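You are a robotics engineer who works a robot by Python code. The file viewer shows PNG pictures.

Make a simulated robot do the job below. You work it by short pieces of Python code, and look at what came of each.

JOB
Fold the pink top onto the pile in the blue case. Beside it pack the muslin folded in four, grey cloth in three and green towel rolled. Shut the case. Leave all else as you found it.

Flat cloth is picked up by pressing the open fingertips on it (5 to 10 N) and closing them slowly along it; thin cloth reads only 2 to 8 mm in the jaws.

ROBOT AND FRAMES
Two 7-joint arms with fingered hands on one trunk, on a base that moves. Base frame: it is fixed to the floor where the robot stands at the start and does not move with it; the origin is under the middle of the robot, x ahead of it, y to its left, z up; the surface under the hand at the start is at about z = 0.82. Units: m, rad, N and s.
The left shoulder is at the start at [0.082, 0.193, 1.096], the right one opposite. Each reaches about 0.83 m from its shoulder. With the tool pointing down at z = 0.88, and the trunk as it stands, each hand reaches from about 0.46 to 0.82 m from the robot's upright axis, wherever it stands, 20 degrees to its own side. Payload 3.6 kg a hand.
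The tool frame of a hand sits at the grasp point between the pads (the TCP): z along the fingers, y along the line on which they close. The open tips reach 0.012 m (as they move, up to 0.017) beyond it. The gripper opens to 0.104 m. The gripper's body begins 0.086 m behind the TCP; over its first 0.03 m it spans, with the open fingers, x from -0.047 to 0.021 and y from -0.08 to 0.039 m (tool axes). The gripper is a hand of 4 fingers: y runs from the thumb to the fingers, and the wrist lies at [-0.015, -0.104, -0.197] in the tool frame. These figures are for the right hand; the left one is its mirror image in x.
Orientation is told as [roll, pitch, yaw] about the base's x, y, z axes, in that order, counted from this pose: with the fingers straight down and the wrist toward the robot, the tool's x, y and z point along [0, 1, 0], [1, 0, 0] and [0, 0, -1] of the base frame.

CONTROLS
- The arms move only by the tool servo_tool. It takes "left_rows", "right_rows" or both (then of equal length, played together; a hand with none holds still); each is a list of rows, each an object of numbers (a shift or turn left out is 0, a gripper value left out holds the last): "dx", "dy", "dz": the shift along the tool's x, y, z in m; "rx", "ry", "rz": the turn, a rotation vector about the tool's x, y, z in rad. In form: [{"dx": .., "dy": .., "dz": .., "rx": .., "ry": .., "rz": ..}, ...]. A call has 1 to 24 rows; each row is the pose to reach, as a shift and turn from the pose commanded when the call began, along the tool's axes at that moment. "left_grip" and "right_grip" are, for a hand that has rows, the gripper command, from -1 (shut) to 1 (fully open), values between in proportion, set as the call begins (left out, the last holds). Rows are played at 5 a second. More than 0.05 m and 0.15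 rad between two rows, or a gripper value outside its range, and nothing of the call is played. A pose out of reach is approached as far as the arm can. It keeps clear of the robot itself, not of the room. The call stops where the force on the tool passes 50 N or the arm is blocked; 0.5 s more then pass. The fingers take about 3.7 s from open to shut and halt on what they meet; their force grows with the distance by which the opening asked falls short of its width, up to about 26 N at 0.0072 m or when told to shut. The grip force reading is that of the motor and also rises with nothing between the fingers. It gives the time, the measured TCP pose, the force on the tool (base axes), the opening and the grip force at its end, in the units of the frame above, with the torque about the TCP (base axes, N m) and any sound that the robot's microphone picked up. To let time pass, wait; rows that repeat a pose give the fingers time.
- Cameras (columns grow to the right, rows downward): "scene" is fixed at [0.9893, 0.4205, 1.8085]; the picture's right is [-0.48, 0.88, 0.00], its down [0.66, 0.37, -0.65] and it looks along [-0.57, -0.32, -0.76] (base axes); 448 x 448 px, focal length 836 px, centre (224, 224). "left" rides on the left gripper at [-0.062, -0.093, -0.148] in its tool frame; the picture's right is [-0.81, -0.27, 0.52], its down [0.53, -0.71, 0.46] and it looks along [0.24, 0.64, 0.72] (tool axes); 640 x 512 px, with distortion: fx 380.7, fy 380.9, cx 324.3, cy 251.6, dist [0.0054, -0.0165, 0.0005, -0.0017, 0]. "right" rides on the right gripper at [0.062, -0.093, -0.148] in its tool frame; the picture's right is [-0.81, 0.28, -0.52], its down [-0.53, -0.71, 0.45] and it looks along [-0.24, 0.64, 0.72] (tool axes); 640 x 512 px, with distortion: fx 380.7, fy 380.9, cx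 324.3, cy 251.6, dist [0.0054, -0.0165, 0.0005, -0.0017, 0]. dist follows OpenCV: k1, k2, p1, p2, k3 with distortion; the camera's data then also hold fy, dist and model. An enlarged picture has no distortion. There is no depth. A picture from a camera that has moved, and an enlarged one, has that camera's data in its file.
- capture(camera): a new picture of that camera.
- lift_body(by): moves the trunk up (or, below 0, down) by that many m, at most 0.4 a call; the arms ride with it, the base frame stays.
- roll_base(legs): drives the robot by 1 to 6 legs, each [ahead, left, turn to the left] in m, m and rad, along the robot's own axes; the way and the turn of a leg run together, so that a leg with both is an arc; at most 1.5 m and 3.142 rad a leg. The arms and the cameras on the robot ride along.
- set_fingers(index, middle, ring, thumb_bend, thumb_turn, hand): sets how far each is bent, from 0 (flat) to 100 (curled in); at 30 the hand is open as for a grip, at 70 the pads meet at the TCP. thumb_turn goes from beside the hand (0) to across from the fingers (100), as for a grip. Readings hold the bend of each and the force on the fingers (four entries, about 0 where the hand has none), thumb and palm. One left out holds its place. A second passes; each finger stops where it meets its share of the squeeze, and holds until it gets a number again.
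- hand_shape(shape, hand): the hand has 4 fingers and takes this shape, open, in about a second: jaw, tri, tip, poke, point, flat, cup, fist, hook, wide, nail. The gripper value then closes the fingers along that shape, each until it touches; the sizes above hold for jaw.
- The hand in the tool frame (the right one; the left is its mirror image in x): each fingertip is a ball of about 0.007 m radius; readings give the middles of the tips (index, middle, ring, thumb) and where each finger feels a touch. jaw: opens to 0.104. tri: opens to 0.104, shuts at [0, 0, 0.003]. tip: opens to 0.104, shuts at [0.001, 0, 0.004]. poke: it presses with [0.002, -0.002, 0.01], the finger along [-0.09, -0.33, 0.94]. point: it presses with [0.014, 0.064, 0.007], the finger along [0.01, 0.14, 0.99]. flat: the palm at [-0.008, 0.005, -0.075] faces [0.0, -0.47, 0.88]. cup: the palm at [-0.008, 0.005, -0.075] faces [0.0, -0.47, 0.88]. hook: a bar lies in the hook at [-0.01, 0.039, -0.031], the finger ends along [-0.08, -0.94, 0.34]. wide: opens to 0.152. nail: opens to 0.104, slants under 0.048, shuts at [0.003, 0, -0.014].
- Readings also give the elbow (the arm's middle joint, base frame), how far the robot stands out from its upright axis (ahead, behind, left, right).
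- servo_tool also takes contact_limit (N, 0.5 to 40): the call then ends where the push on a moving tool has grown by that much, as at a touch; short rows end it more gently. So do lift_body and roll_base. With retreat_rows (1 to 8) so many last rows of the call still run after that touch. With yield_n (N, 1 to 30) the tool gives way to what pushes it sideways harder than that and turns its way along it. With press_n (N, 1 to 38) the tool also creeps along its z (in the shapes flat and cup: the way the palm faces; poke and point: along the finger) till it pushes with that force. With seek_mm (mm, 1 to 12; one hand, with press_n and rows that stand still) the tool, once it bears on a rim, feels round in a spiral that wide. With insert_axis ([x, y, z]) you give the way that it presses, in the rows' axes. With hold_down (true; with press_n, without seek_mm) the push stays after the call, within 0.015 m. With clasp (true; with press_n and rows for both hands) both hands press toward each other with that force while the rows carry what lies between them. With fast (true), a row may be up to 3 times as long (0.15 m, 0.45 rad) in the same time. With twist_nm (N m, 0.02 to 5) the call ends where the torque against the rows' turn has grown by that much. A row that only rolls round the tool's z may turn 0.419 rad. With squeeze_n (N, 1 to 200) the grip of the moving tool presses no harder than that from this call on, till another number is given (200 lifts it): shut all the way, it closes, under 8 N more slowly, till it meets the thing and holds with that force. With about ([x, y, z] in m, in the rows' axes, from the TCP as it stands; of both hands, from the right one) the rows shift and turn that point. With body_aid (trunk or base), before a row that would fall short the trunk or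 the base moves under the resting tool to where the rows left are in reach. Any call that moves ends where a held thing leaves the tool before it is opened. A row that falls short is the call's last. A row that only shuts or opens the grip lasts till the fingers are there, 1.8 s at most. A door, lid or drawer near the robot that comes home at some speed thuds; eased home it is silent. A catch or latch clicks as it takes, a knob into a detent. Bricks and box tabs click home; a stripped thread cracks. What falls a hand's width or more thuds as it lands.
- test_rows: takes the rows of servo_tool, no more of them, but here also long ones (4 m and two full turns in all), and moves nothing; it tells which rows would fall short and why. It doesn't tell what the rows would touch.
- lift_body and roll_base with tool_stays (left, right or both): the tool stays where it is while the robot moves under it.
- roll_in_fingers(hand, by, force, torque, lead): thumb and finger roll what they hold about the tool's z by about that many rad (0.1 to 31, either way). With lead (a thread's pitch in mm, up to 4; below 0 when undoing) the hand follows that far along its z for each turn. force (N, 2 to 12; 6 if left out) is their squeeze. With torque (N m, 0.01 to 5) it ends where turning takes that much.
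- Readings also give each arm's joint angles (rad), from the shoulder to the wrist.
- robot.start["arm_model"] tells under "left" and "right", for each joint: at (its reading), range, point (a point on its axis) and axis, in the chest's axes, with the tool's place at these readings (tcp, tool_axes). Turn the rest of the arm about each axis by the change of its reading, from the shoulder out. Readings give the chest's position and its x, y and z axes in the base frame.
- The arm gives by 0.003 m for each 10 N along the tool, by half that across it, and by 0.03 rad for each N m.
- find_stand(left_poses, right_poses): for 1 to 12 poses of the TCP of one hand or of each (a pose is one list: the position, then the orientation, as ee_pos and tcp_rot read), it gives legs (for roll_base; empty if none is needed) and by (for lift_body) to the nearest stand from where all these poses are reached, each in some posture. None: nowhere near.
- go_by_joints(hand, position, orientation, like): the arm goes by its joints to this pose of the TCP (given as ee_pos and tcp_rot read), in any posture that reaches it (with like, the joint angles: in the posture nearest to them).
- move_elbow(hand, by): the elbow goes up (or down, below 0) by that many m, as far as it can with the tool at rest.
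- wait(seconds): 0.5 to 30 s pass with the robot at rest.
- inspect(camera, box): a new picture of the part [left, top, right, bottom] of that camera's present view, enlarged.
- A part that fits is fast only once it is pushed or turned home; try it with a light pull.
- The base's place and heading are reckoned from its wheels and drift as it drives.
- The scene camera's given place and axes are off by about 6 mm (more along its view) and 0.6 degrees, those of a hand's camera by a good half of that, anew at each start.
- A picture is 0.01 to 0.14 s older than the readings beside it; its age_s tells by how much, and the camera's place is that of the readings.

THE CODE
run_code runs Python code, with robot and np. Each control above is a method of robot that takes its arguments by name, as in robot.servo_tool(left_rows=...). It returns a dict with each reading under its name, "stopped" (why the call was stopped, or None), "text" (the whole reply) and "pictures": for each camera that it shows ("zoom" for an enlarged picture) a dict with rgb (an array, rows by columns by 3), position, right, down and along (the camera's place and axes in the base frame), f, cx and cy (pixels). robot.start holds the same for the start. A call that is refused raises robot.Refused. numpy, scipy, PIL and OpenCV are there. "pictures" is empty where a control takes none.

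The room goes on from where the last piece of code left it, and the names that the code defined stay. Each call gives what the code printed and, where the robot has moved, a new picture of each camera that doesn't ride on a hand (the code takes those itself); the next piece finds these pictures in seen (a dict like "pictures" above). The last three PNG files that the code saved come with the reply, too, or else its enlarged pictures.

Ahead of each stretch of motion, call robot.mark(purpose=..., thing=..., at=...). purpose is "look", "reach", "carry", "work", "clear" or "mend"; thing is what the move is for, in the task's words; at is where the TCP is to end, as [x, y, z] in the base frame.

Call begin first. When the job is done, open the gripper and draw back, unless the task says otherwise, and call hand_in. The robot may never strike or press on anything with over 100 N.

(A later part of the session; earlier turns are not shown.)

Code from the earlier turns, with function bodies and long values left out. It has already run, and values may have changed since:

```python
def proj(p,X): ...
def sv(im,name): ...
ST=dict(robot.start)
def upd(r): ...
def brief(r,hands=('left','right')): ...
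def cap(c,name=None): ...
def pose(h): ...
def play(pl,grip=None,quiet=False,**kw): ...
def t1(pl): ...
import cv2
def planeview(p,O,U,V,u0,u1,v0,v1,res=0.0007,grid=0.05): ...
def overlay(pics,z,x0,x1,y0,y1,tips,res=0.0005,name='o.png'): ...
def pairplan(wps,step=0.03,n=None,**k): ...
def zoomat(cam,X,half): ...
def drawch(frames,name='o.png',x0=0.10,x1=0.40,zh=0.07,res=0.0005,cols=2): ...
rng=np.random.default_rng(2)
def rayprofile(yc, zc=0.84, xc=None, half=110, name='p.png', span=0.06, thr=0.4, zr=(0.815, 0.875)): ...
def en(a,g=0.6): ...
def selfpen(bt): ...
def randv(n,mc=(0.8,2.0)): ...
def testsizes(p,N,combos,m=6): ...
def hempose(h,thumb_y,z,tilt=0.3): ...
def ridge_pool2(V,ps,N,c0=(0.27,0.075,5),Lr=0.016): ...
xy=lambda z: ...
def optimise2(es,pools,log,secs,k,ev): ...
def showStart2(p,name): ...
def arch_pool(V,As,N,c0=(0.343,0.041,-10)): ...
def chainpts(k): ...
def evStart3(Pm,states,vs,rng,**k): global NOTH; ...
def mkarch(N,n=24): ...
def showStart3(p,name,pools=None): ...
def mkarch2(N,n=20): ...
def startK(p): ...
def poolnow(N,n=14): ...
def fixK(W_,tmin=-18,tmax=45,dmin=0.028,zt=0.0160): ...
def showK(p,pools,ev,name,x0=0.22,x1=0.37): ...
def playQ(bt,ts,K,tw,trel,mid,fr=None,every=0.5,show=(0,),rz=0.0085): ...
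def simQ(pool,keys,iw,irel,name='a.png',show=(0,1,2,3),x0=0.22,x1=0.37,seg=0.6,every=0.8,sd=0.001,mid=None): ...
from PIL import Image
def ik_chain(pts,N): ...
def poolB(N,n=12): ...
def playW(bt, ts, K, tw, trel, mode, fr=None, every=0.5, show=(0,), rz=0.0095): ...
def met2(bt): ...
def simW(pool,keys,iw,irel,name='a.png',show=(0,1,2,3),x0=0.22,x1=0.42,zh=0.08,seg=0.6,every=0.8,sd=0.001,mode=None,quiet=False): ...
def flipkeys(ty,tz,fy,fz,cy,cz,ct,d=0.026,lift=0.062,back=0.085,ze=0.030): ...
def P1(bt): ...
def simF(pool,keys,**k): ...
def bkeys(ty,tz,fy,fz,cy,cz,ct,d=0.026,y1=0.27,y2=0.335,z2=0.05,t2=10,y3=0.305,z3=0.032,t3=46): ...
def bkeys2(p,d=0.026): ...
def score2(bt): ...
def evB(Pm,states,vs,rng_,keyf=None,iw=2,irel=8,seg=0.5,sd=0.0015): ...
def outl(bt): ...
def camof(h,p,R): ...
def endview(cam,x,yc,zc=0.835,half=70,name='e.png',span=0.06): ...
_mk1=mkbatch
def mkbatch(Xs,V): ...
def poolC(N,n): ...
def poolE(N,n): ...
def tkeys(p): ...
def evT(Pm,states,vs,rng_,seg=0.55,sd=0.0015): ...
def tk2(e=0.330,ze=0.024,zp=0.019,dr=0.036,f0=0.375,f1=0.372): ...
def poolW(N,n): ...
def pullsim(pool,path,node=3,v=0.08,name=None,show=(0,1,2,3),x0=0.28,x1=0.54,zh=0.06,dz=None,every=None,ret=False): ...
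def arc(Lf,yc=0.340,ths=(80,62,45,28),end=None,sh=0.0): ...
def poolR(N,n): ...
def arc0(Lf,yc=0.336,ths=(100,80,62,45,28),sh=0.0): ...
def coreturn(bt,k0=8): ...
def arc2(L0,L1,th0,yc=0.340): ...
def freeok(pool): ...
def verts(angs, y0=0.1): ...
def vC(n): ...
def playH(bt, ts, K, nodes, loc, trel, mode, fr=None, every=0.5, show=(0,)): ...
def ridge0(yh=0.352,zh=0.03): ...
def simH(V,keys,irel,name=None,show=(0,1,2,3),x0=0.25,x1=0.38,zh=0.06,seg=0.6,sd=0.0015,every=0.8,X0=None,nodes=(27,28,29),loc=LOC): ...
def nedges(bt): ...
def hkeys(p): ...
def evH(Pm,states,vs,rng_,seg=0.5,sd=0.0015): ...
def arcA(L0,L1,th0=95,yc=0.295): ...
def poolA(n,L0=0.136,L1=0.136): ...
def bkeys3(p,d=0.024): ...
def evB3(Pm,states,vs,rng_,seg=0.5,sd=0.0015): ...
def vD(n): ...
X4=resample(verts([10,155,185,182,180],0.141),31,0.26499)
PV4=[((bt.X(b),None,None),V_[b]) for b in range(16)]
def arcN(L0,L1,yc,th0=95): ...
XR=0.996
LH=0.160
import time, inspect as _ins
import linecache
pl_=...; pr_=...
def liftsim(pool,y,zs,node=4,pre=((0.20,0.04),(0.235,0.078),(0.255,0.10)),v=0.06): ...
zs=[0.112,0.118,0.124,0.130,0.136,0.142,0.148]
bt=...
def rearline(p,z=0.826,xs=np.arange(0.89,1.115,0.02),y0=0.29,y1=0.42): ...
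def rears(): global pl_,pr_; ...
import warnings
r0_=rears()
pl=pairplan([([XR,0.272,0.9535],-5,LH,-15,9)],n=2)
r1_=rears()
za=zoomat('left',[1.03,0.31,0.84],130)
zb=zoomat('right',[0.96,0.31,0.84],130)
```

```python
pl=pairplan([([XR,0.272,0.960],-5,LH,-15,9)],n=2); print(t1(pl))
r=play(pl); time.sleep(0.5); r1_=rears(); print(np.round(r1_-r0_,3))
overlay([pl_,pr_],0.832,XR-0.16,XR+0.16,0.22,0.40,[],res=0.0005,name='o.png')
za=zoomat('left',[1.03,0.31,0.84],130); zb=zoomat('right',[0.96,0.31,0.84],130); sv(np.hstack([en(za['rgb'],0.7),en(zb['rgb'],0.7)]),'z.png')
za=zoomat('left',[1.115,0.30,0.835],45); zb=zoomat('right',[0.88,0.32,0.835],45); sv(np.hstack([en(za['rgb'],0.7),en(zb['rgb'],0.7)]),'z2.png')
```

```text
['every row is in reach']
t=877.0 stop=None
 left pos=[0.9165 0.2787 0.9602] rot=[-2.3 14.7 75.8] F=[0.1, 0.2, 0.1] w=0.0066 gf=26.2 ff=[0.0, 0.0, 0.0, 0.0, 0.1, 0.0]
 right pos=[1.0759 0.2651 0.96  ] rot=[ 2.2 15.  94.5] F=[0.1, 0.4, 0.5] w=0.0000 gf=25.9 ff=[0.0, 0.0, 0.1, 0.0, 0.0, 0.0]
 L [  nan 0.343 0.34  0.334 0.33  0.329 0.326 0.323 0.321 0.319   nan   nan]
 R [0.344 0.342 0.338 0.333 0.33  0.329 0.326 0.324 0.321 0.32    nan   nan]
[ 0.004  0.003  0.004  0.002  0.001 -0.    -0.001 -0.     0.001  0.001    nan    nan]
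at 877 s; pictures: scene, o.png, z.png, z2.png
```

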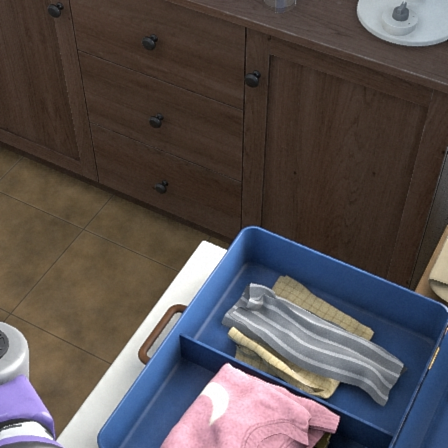

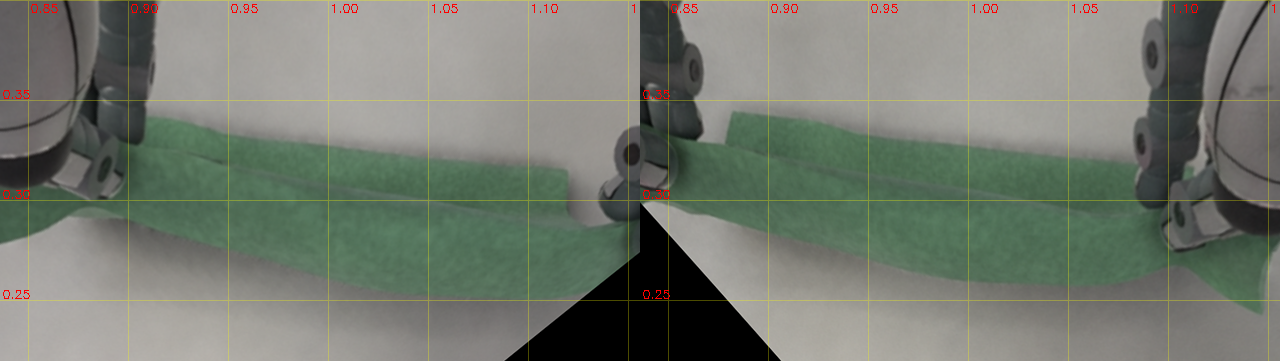

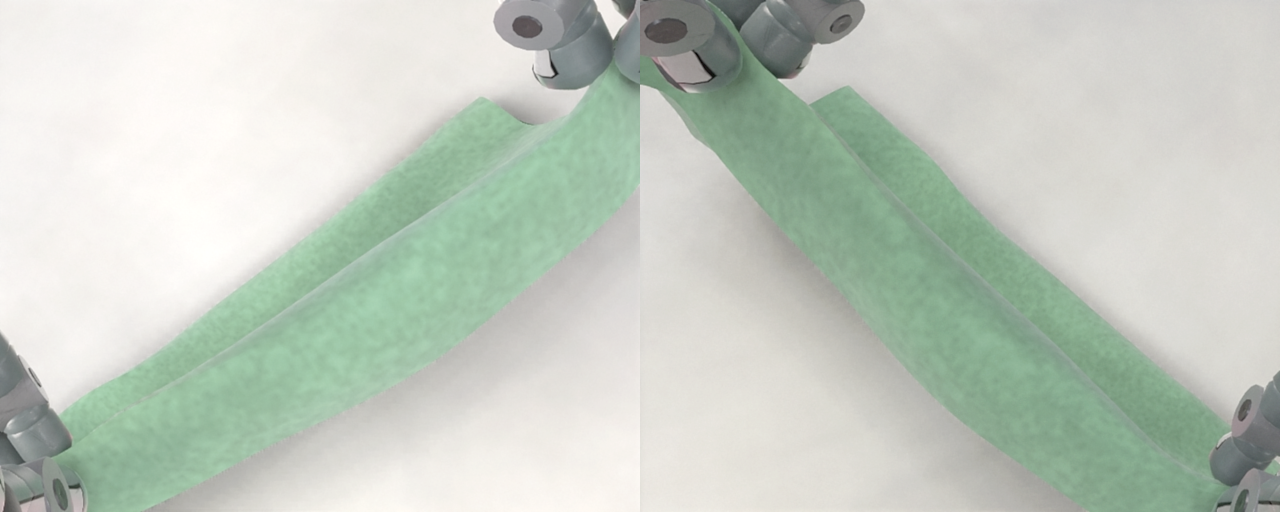

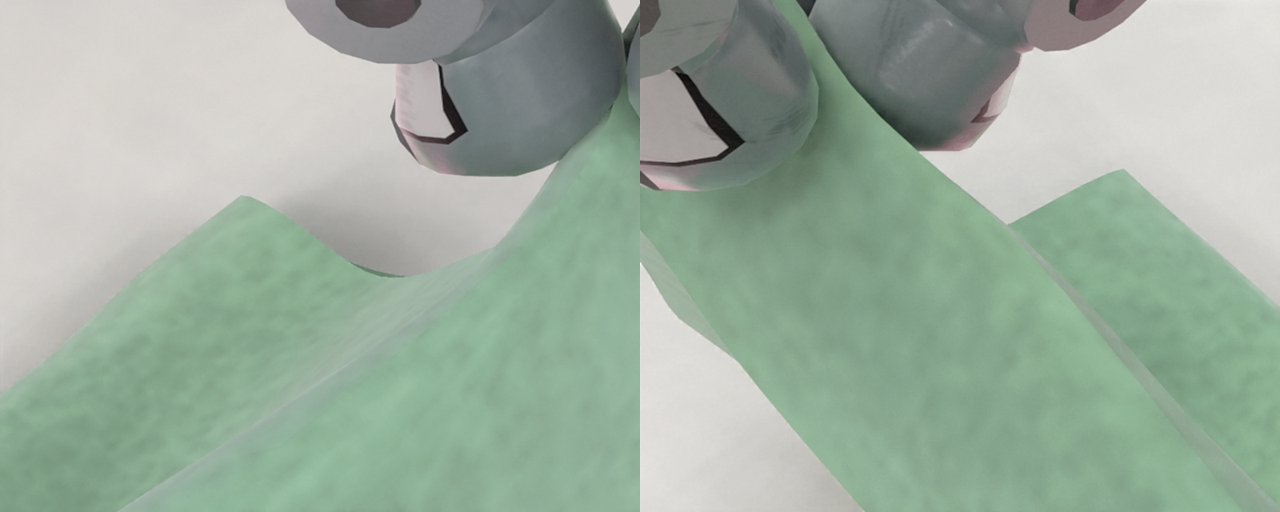

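```python
pl=pairplan([([XR,0.269,0.9645],-5,LH,-17,9)],n=2); print(t1(pl))
r=play(pl); time.sleep(0.5); r1_=rears(); print(np.round(r1_-r0_,3))
overlay([pl_,pr_],0.832,XR-0.16,XR+0.16,0.22,0.40,[],res=0.0005,name='o.png')
za=zoomat('left',[1.03,0.31,0.84],130); zb=zoomat('right',[0.96,0.31,0.84],130); sv(np.hstack([en(za['rgb'],0.7),en(zb['rgb'],0.7)]),'z.png')
za=zoomat('left',[1.115,0.30,0.835],45); zb=zoomat('right',[0.88,0.32,0.835],45); sv(np.hstack([en(za['rgb'],0.7),en(zb['rgb'],0.7)]),'z2.png')
```

```text
['every row is in reach']
t=878.2 stop=None
 left pos=[0.916  0.2754 0.9647] rot=[-2.8 17.1 75.2] F=[-0.1, 0.7, 0.2] w=0.0066 gf=26.1 ff=[0.0, 0.0, 0.1, 0.0, 0.1, 0.1]
 right pos=[1.0753 0.2628 0.9641] rot=[ 3.  16.5 94.2] F=[0.5, 0.6, 0.2] w=0.0000 gf=25.9 ff=[0.0, 0.1, 0.1, 0.1, 0.0, 0.0]
 L [  nan 0.342 0.34  0.334 0.33  0.327 0.325 0.322 0.32  0.318 0.316 0.315]
 R [0.344 0.342 0.339 0.334 0.33  0.328   nan 0.322 0.321   nan   nan   nan]
[ 0.003  0.003  0.004  0.003  0.    -0.002 -0.002 -0.002  0.    -0.001    nan    nan]
at 878 s; pictures: scene, o.png, z.png, z2.png
```

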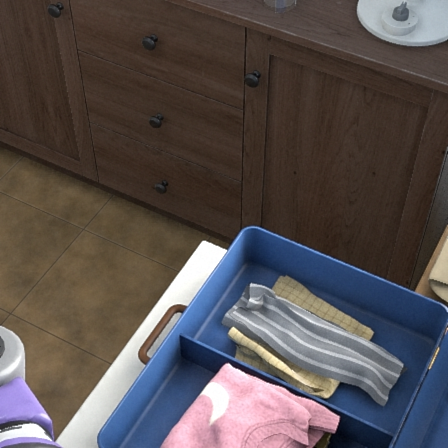

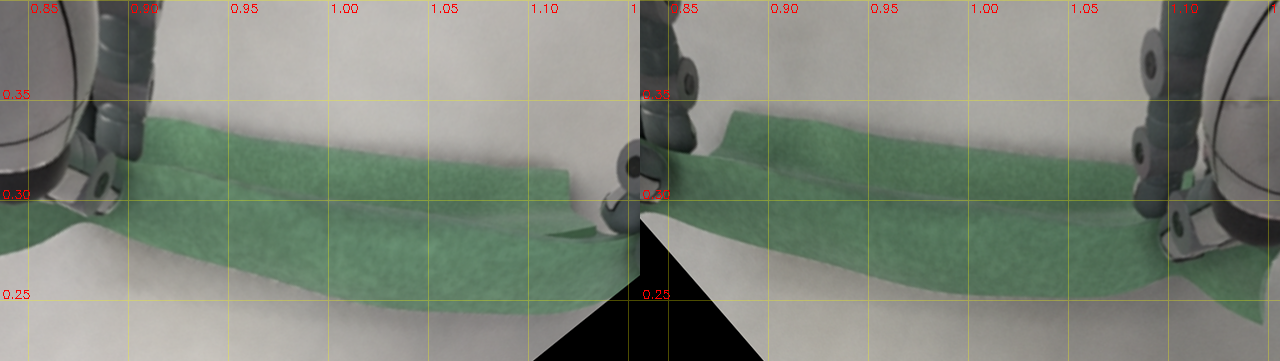

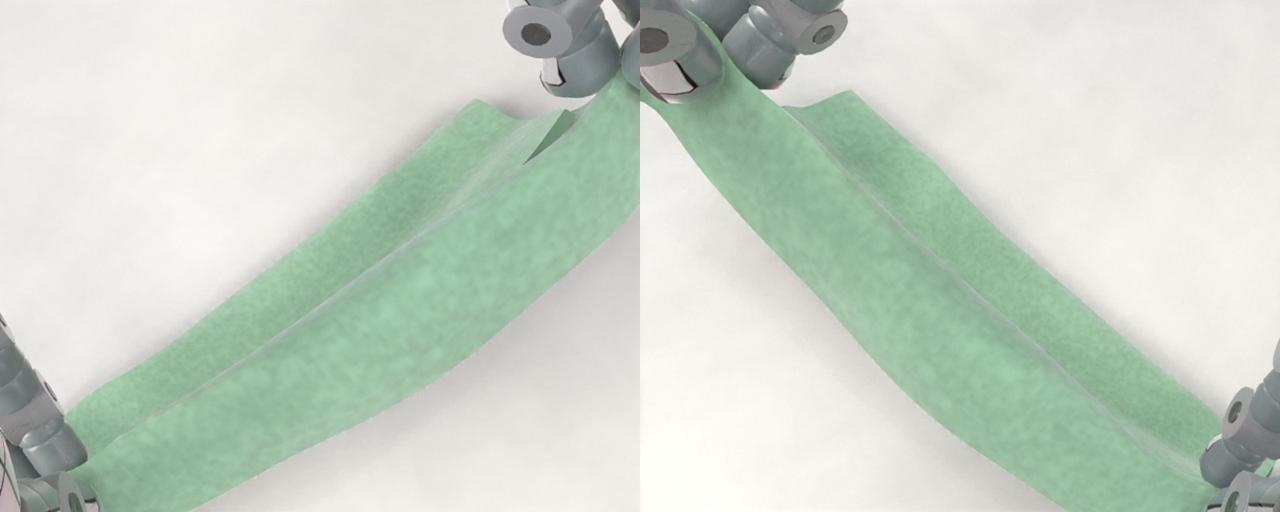

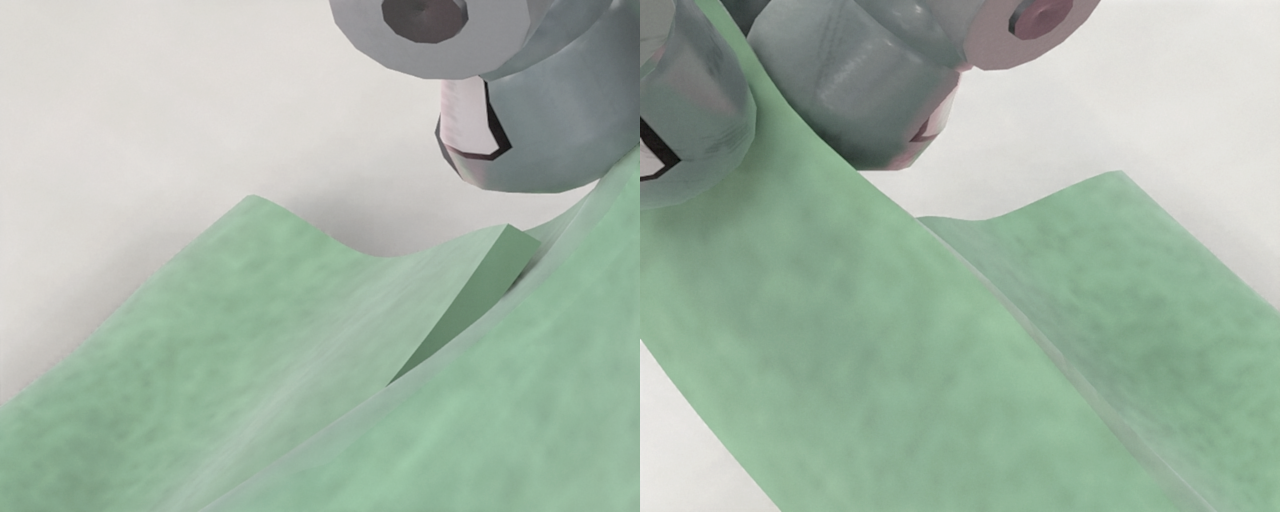

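```python
pts=rayprofile(0.315,0.836,0.97,half=90,span=0.04,name='p.png',thr=0.4); print(np.round(pts[:,1:],3).tolist())
sv(np.array(Image.open('p.png')),'p1.png')
pts=rayprofile(0.31,0.836,1.04,half=90,span=0.04,name='p.png',thr=0.4)
```

```text
[[0.324, 0.852, 0.404], [0.326, 0.842, 0.467], [0.325, 0.843, 0.657], [0.324, 0.843, 0.81], [0.323, 0.843, 0.879], [0.322, 0.843, 0.9], [0.322, 0.843, 0.899], [0.32, 0.844, 0.901], [0.32, 0.844, 0.914], [0.319, 0.844, 0.925], [0.318, 0.843, 0.91], [0.317, 0.844, 0.891], [0.317, 0.844, 0.841], [0.316, 0.844, 0.785], [0.315, 0.844, 0.771], [0.315, 0.843, 0.778], [0.314, 0.843, 0.771], [0.313, 0.843, 0.747], [0.312, 0.844, 0.752], [0.312, 0.844, 0.789], [0.311, 0.843, 0.802], [0.31, 0.843, 0.792], [0.31, 0.843, 0.789], [0.309, 0.843, 0.789], [0.308, 0.844, 0.776], [0.307, 0.844, 0.771], [0.306, 0.845, 0.752], [0.306, 0.844, 0.756], [0.305, 0.844, 0.77], [0.304, 0.844, 0.738], [0.304, 0.844, 0.645], [0.302, 0.844, 0.53], [0.289, 0.885, 0.489], [0.288, 0.885, 0.444], [0.288, 0.883, 0.45], [0.288, 0.884, 0.536], [0.285, 0.883, 0.492], [0.288, 0.856, 0.406], [0.281, 0.878, 0.483], [0.288, 0.845, 0.501], [0.273, 0.858, 0.59]]
at 878 s; pictures: p1.png, p.png
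```

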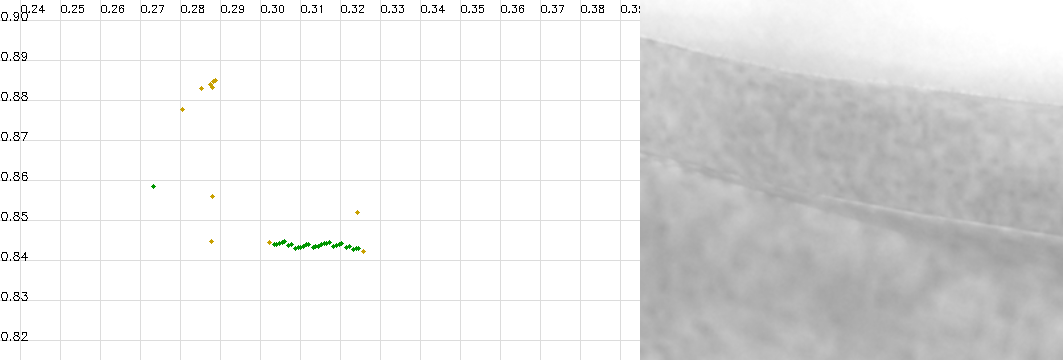

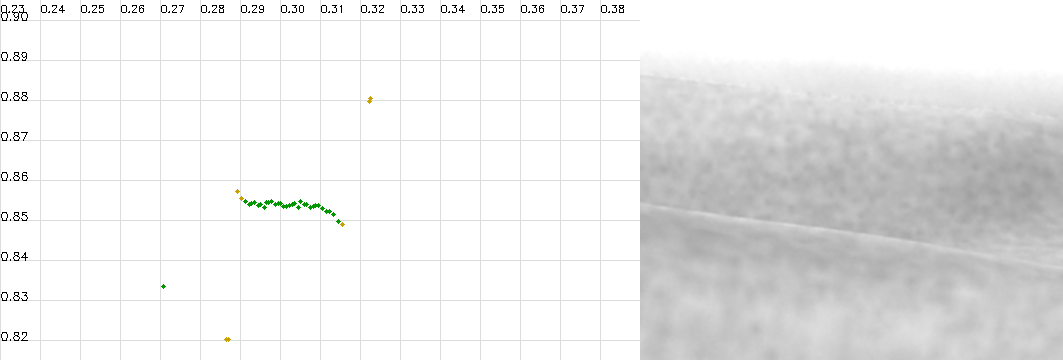

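```python
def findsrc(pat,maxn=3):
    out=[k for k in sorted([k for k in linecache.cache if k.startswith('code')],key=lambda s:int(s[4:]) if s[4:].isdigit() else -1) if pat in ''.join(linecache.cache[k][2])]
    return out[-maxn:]
print(type(bt), [c.__name__ for c in type(bt).__mro__])
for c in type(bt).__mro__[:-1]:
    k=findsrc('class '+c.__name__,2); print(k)
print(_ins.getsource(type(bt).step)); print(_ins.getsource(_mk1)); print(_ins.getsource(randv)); print(PV4[1][1])
```

```text
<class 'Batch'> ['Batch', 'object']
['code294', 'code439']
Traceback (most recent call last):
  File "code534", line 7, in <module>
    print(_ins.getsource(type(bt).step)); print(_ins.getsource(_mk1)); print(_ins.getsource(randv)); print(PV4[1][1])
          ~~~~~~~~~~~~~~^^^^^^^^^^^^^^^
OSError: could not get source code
at 878 s; pictures: none, as the robot has not moved
```

```python
za=zoomat('left',[1.115,0.295,0.84],45); zb=zoomat('right',[0.882,0.32,0.84],45)
a=planeview(za,np.array([1.116,0,0]),[0,1,0],[0,0,1],0.25,0.36,0.812,0.90,res=0.0002,grid=0.01); b=planeview(zb,np.array([0.884,0,0]),[0,1,0],[0,0,1],0.27,0.38,0.812,0.90,res=0.0002,grid=0.01)
sv(np.hstack([en(a,0.7),en(b,0.7)]),'e.png'); print(za['position'],zb['position'])
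def vE(n):
    V=randv(n,(0.4,1.3))
    for i,v in enumerate(V): v['aa']=[0.3,0.5,0.7,0.85][i%4]; v['c']=rng.uniform(0.014,0.018)*(1+0.15*v['aa'])
    return V
V_=vE(24); bt=mkbatch([X4]*24,V_); bt.run(1.0); PV5=[((bt.X(b),None,None),V_[b]) for b in range(24)]
zs=[0.112,0.124,0.130,0.136,0.142,0.148,0.154]
o,fr,bt=liftsim(PV5,0.278,zs); print(np.round(o*1000).astype(int)); print([round(v['muc'],1) for v in V_]); drawch(fr,'a.png',x0=0.23,x1=0.40,zh=0.07,cols=5,res=0.0007)
```

```text
[0.9576 0.2185 1.1361] [1.0243 0.2131 1.1345]
[[338 338 338 338 338 338 338 338 338 338 338 338 338 338 338 338 338 338 338 338 338 338 338 338]
 [338 338 338 338 338 338 338 338 338 338 338 338 338 338 338 338 338 338 338 338 338 338 338 338]
 [337 337 336 337 353 337 337 338 355 337 338 337 352 337 338 337 351 338 338 338 337 354 337 338]
 [346 333 333 334 352 333 334 334 354 333 335 334 352 333 348 334 350 351 347 336 346 354 334 335]
 [346 338 327 328 348 337 328 329 352 337 355 328 368 337 364 328 348 365 347 330 345 353 340 329]
 [360 354 346 322 348 355 347 349 362 354 355 346 365 354 363 346 357 364 362 351 359 364 354 348]
 [359 354 347 343 355 354 347 349 360 353 355 346 360 353 362 347 356 362 361 350 358 363 354 348]]
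[1.0, 1.1, 1.3, 0.7, 0.5, 0.9, 1.2, 0.4, 1.2, 1.2, 0.6, 0.6, 0.5, 1.0, 0.8, 0.5, 0.4, 0.6, 0.9, 0.7, 0.8, 0.9, 0.8, 1.2]
at 878 s; pictures: e.png, a.png
```

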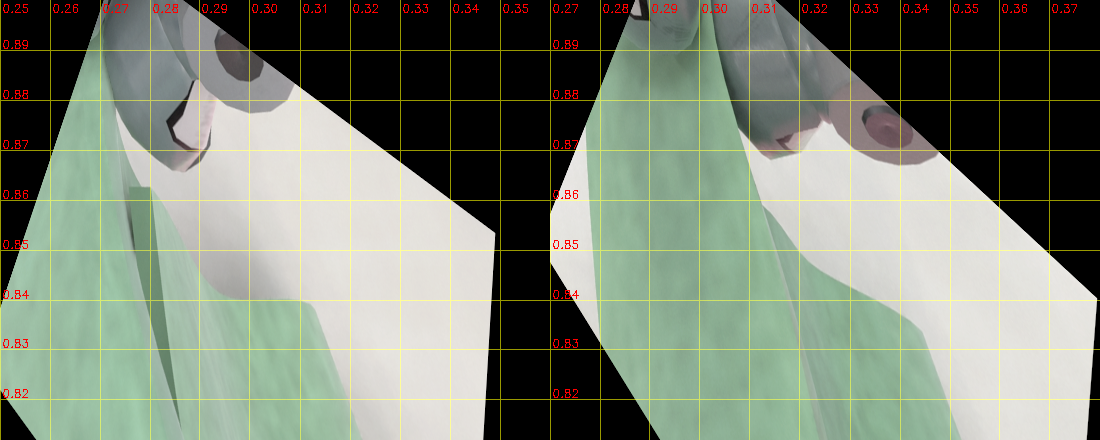

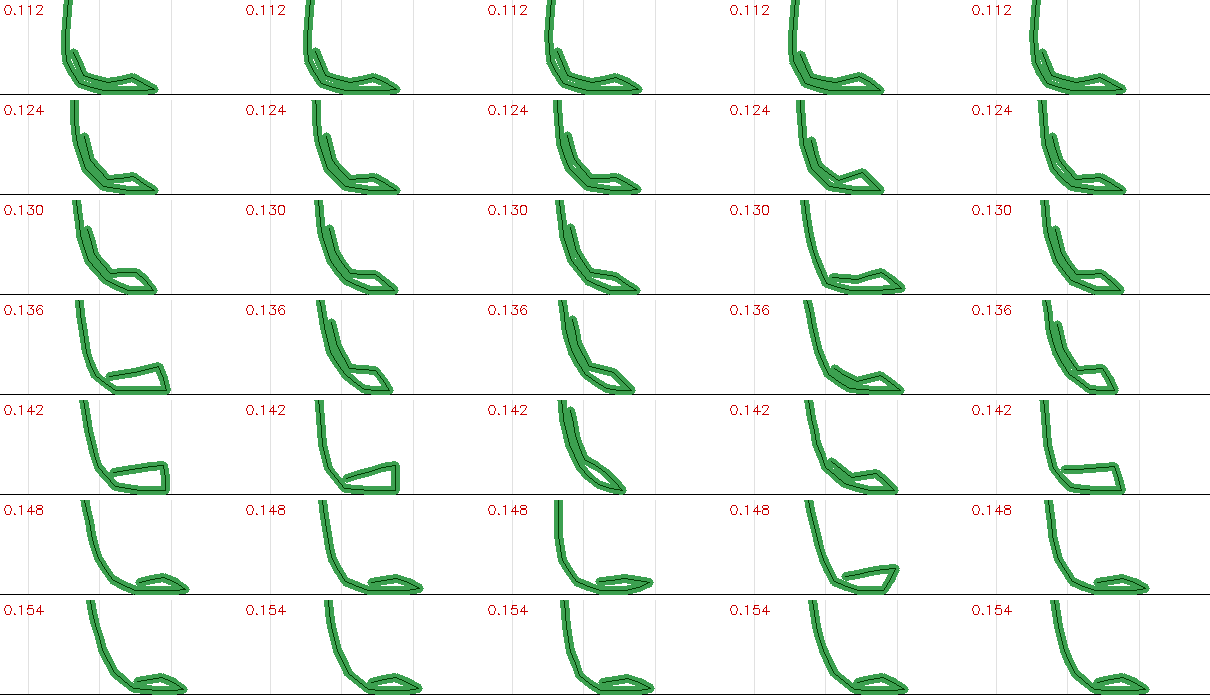

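```python
def ends(y0=0.26,y1=0.38,xr=1.116,xl=0.884):
    za=zoomat('left',[xr,(y0+y1)/2-0.01,0.84],50); zb=zoomat('right',[xl,(y0+y1)/2+0.01,0.84],50)
    a=planeview(za,np.array([xr,0,0]),[0,1,0],[0,0,1],y0,y1,0.812,0.89,res=0.0002,grid=0.01); b=planeview(zb,np.array([xl,0,0]),[0,1,0],[0,0,1],y0+0.02,y1+0.02,0.812,0.89,res=0.0002,grid=0.01)
    sv(np.hstack([en(a,0.7),en(b,0.7)]),'e.png')
pl=pairplan([([XR,0.270,0.9672],-5,LH,-17,9)],n=1); print(t1(pl))
r=play(pl); time.sleep(1.0); r1_=rears(); print(np.round(r1_-r0_,3))
overlay([pl_,pr_],0.832,XR-0.16,XR+0.16,0.22,0.40,[],res=0.0005,name='o.png')
za=zoomat('left',[1.03,0.31,0.84],130); zb=zoomat('right',[0.96,0.31,0.84],130); sv(np.hstack([en(za['rgb'],0.7),en(zb['rgb'],0.7)]),'z.png'); ends()
```

```text
['every row is in reach']
t=878.9 stop=None
 left pos=[0.9164 0.2771 0.9668] rot=[-2.8 16.4 75.7] F=[-0.2, 0.3, 0.0] w=0.0066 gf=25.6 ff=[0.1, 0.0, 0.0, 0.0, 0.1, 0.1]
 right pos=[1.0755 0.2627 0.9673] rot=[ 2.7 16.9 94.6] F=[0.2, 0.7, 0.1] w=0.0000 gf=26.2 ff=[0.0, 0.0, 0.0, 0.1, 0.0, 0.0]
 L [0.298 0.342 0.34  0.335   nan 0.327 0.325 0.322 0.32  0.319   nan   nan]
 R [  nan 0.341 0.339 0.334   nan   nan   nan 0.323 0.321   nan   nan   nan]
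[-0.043  0.002  0.004  0.003    nan -0.002 -0.002 -0.002  0.     0.001    nan    nan]
at 879 s; pictures: scene, o.png, z.png, e.png
```

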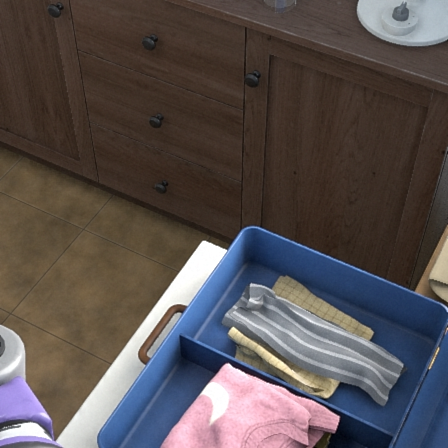

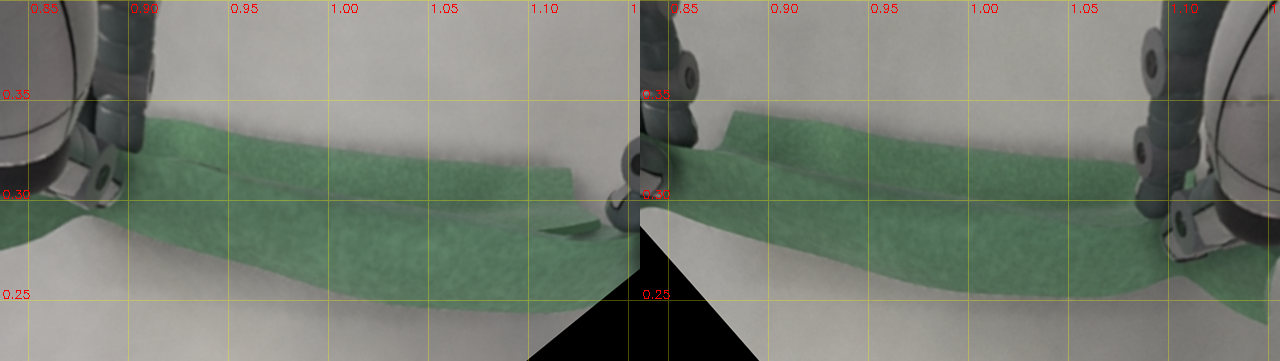

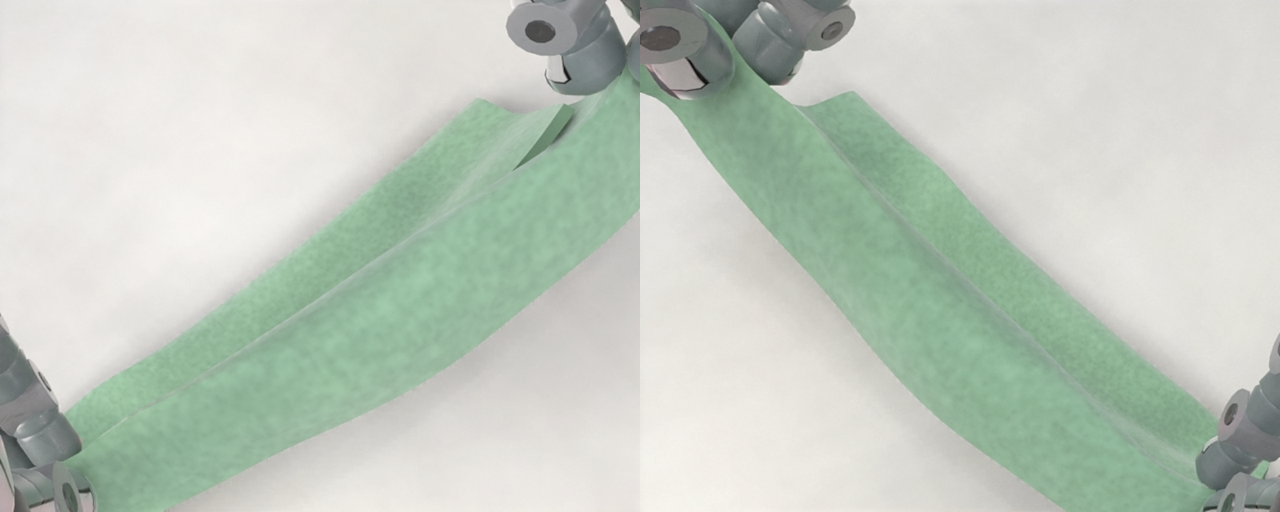

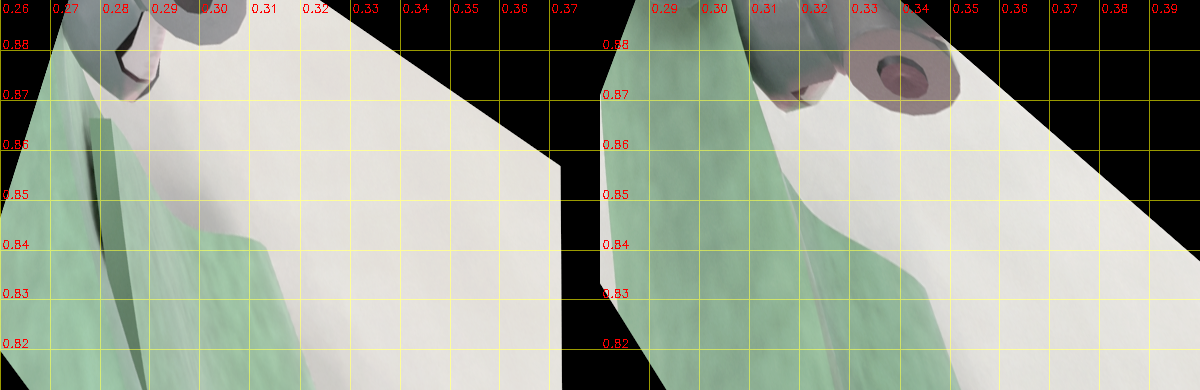

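```python
pl=pairplan([([XR,0.268,0.970],-5,LH,-17,9)],n=1); print(t1(pl))
r=play(pl); time.sleep(1.0); r1_=rears(); print(np.round(r1_-r0_,3))
overlay([pl_,pr_],0.832,XR-0.16,XR+0.16,0.22,0.40,[],res=0.0005,name='o.png')
za=zoomat('left',[1.03,0.31,0.84],130); zb=zoomat('right',[0.96,0.31,0.84],130); sv(np.hstack([en(za['rgb'],0.7),en(zb['rgb'],0.7)]),'z.png'); ends()
```

```text
['every row is in reach']
t=879.9 stop=None
 left pos=[0.9158 0.2749 0.9703] rot=[-2.8 17.  75.7] F=[-0.3, 0.4, -0.1] w=0.0066 gf=26.4 ff=[0.1, 0.0, 0.1, 0.0, 0.1, 0.0]
 right pos=[1.0765 0.2609 0.9704] rot=[ 2.8 16.9 94.6] F=[0.2, 0.7, 0.1] w=0.0000 gf=25.8 ff=[0.0, 0.0, 0.1, 0.0, 0.1, 0.1]
 L [  nan   nan 0.336 0.331 0.325 0.321 0.318 0.316 0.315 0.314 0.311 0.31 ]
 R [  nan   nan 0.334 0.329 0.324 0.321 0.318 0.316 0.315 0.314   nan   nan]
[   nan    nan -0.    -0.001 -0.005 -0.008 -0.009 -0.008 -0.005 -0.005    nan    nan]
at 882 s; pictures: scene, o.png, z.png, e.png
```

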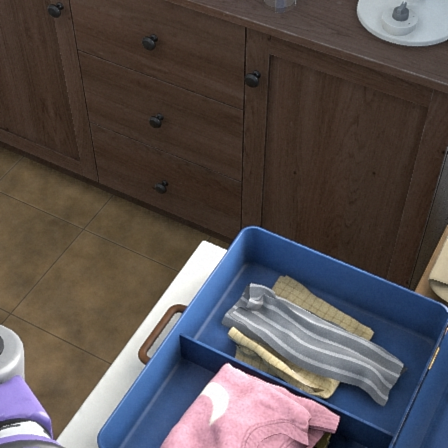

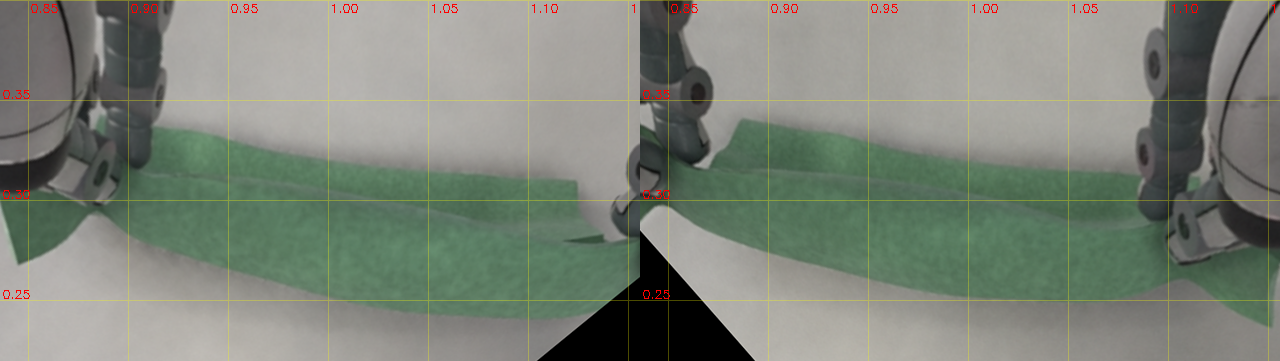

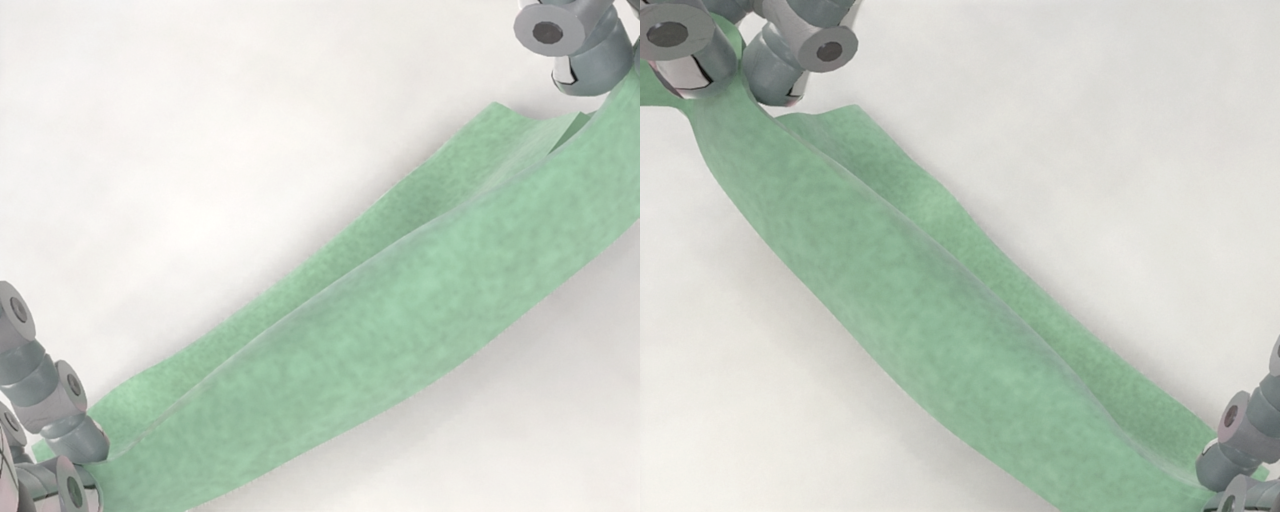

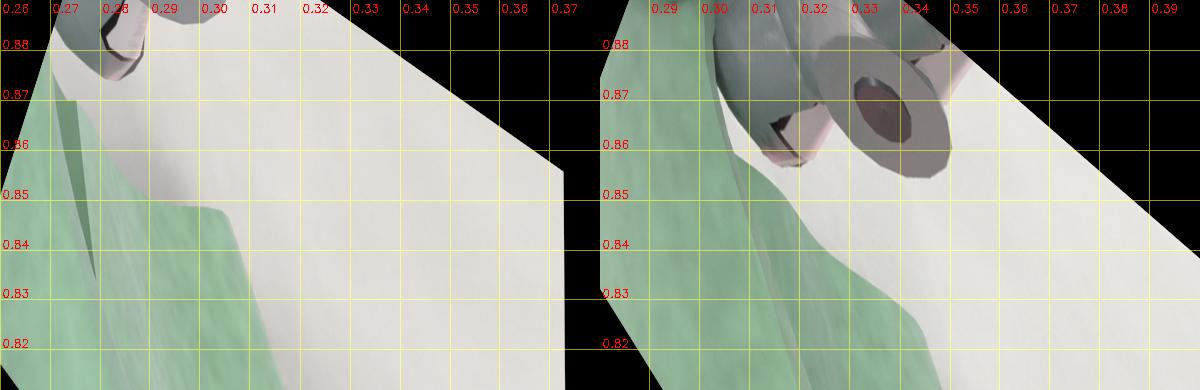

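```python
print(np.round(ST['left_fingertips'],4),ST['left_gripper_width'])
r=upd(robot.wait(seconds=0.5)); brief(r); print(np.round(r['left_fingertips'],4)); print(np.round(r['right_fingertips'],4))
pl_=cap('left','l'); pr_=cap('right','r'); sv(np.hstack([en(pl_['rgb'],0.8),en(pr_['rgb'],0.8)]),'raw.png')
za=zoomat('left',pose('left')[0],70); zb=zoomat('right',pose('left')[0],70); sv(np.hstack([en(za['rgb'],0.7),en(zb['rgb'],0.7)]),'z.png')
```

```text
[[-0.0007  0.0111  0.0029]
 [ 0.0124  0.0102  0.0029]
 [ 0.0272  0.0046 -0.001 ]
 [-0.0001 -0.0047  0.0016]] 0.0066
t=882.1 stop=None
 left pos=[0.9159 0.2749 0.9703] rot=[-2.8 17.1 75.7] F=[-0.5, 0.4, 0.1] w=0.0007 gf=26.1 ff=[0.0, 0.0, 0.0, 0.0, 0.1, 0.0]
 right pos=[1.0764 0.261  0.9702] rot=[ 2.8 16.9 94.6] F=[0.3, 0.8, 0.1] w=0.0000 gf=26.6 ff=[0.0, 0.0, 0.0, 0.0, 0.1, 0.0]
[[-0.0072  0.0102  0.0041]
 [ 0.0134  0.0059  0.0029]
 [ 0.0276  0.0019  0.0001]
 [-0.0012 -0.0033  0.0001]]
[[ 0.0062  0.0033  0.0035]
 [-0.0129  0.      0.0023]
 [-0.0279  0.      0.0001]
 [ 0.     -0.01    0.0032]]
at 882 s; pictures: scene, r.png, raw.png, z.png
```

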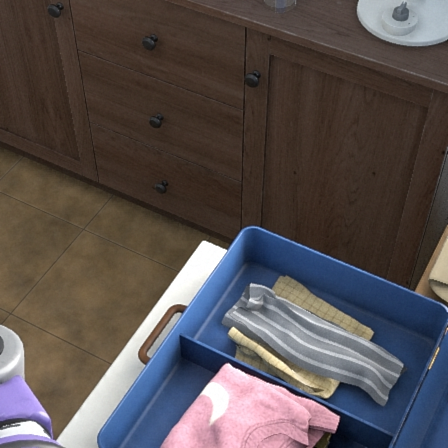

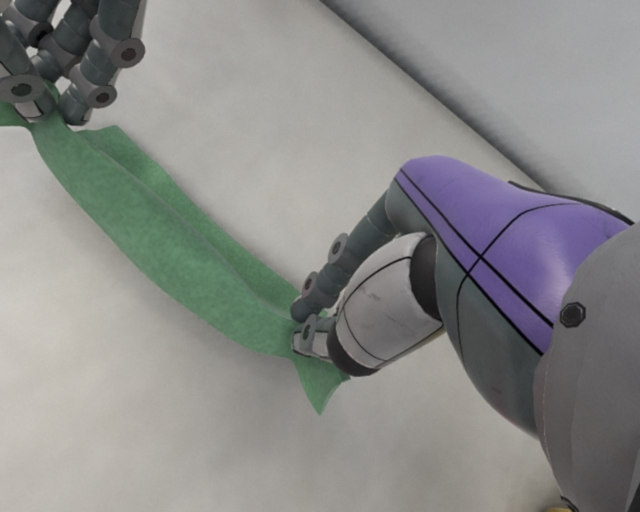

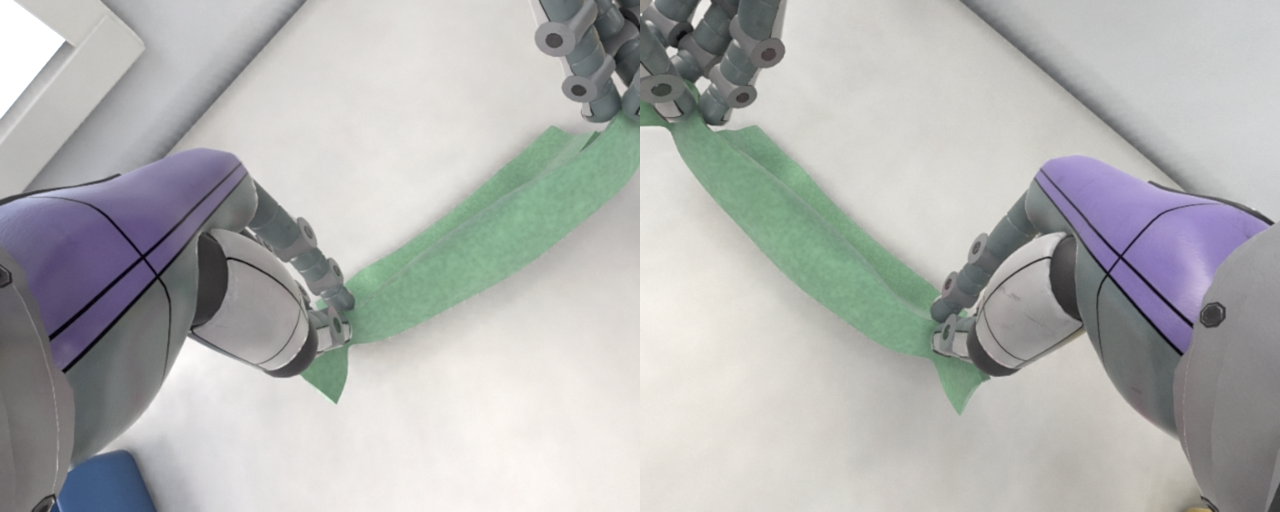

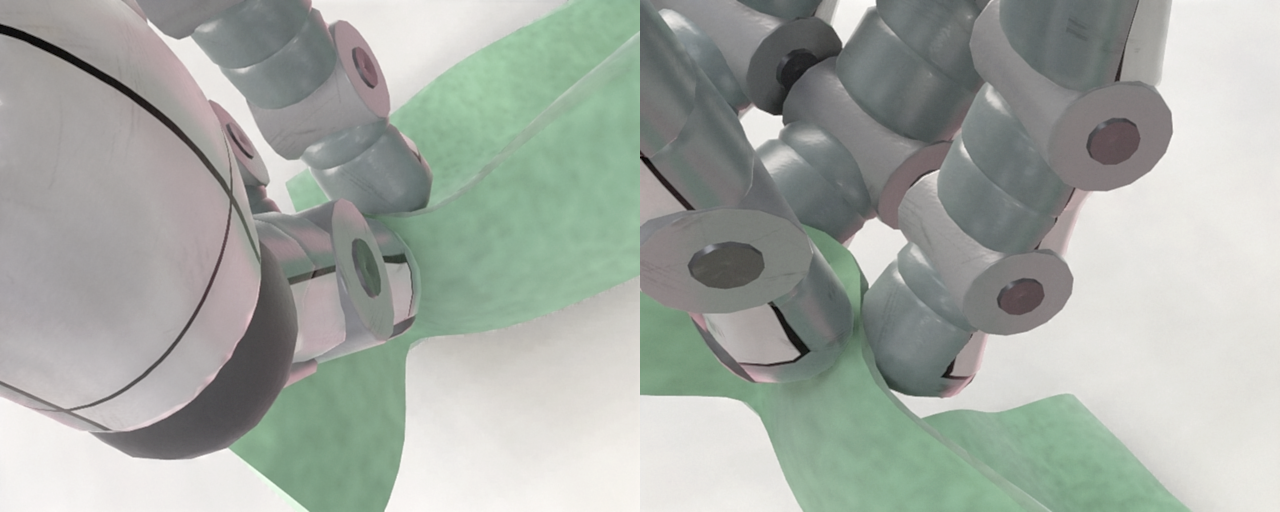

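```python
pl=pairplan([([XR,0.270,0.973],-5,LH+0.003,-17,9)],n=1); print(t1(pl))
r=play(pl); time.sleep(1.0); r1_=rears(); print(np.round(r1_-r0_,3))
overlay([pl_,pr_],0.832,XR-0.16,XR+0.16,0.22,0.40,[],res=0.0005,name='o.png')
za=zoomat('left',[1.03,0.31,0.84],130); zb=zoomat('right',[0.96,0.31,0.84],130); sv(np.hstack([en(za['rgb'],0.7),en(zb['rgb'],0.7)]),'z.png'); ends(xr=1.12,xl=0.888)
```

```text
['every row is in reach']
t=882.8 stop=None
 left pos=[0.9147 0.2776 0.9726] rot=[-2.4 16.7 75.8] F=[-0.1, 0.3, 0.0] w=0.0007 gf=25.9 ff=[0.0, 0.0, 0.1, 0.0, 0.1, 0.0]
 right pos=[1.0765 0.2628 0.9726] rot=[ 2.8 16.9 94.1] F=[0.2, 0.5, 0.4] w=0.0000 gf=25.7 ff=[0.0, 0.0, 0.0, 0.0, 0.0, 0.1]
 L [  nan   nan 0.335 0.331 0.325 0.321 0.318 0.316 0.315 0.314 0.312 0.311]
 R [  nan   nan 0.334 0.33  0.325   nan   nan 0.317 0.316   nan   nan   nan]
[   nan    nan -0.001 -0.001 -0.004 -0.008 -0.009 -0.008 -0.005 -0.005    nan    nan]
at 883 s; pictures: scene, o.png, z.png, e.png
```

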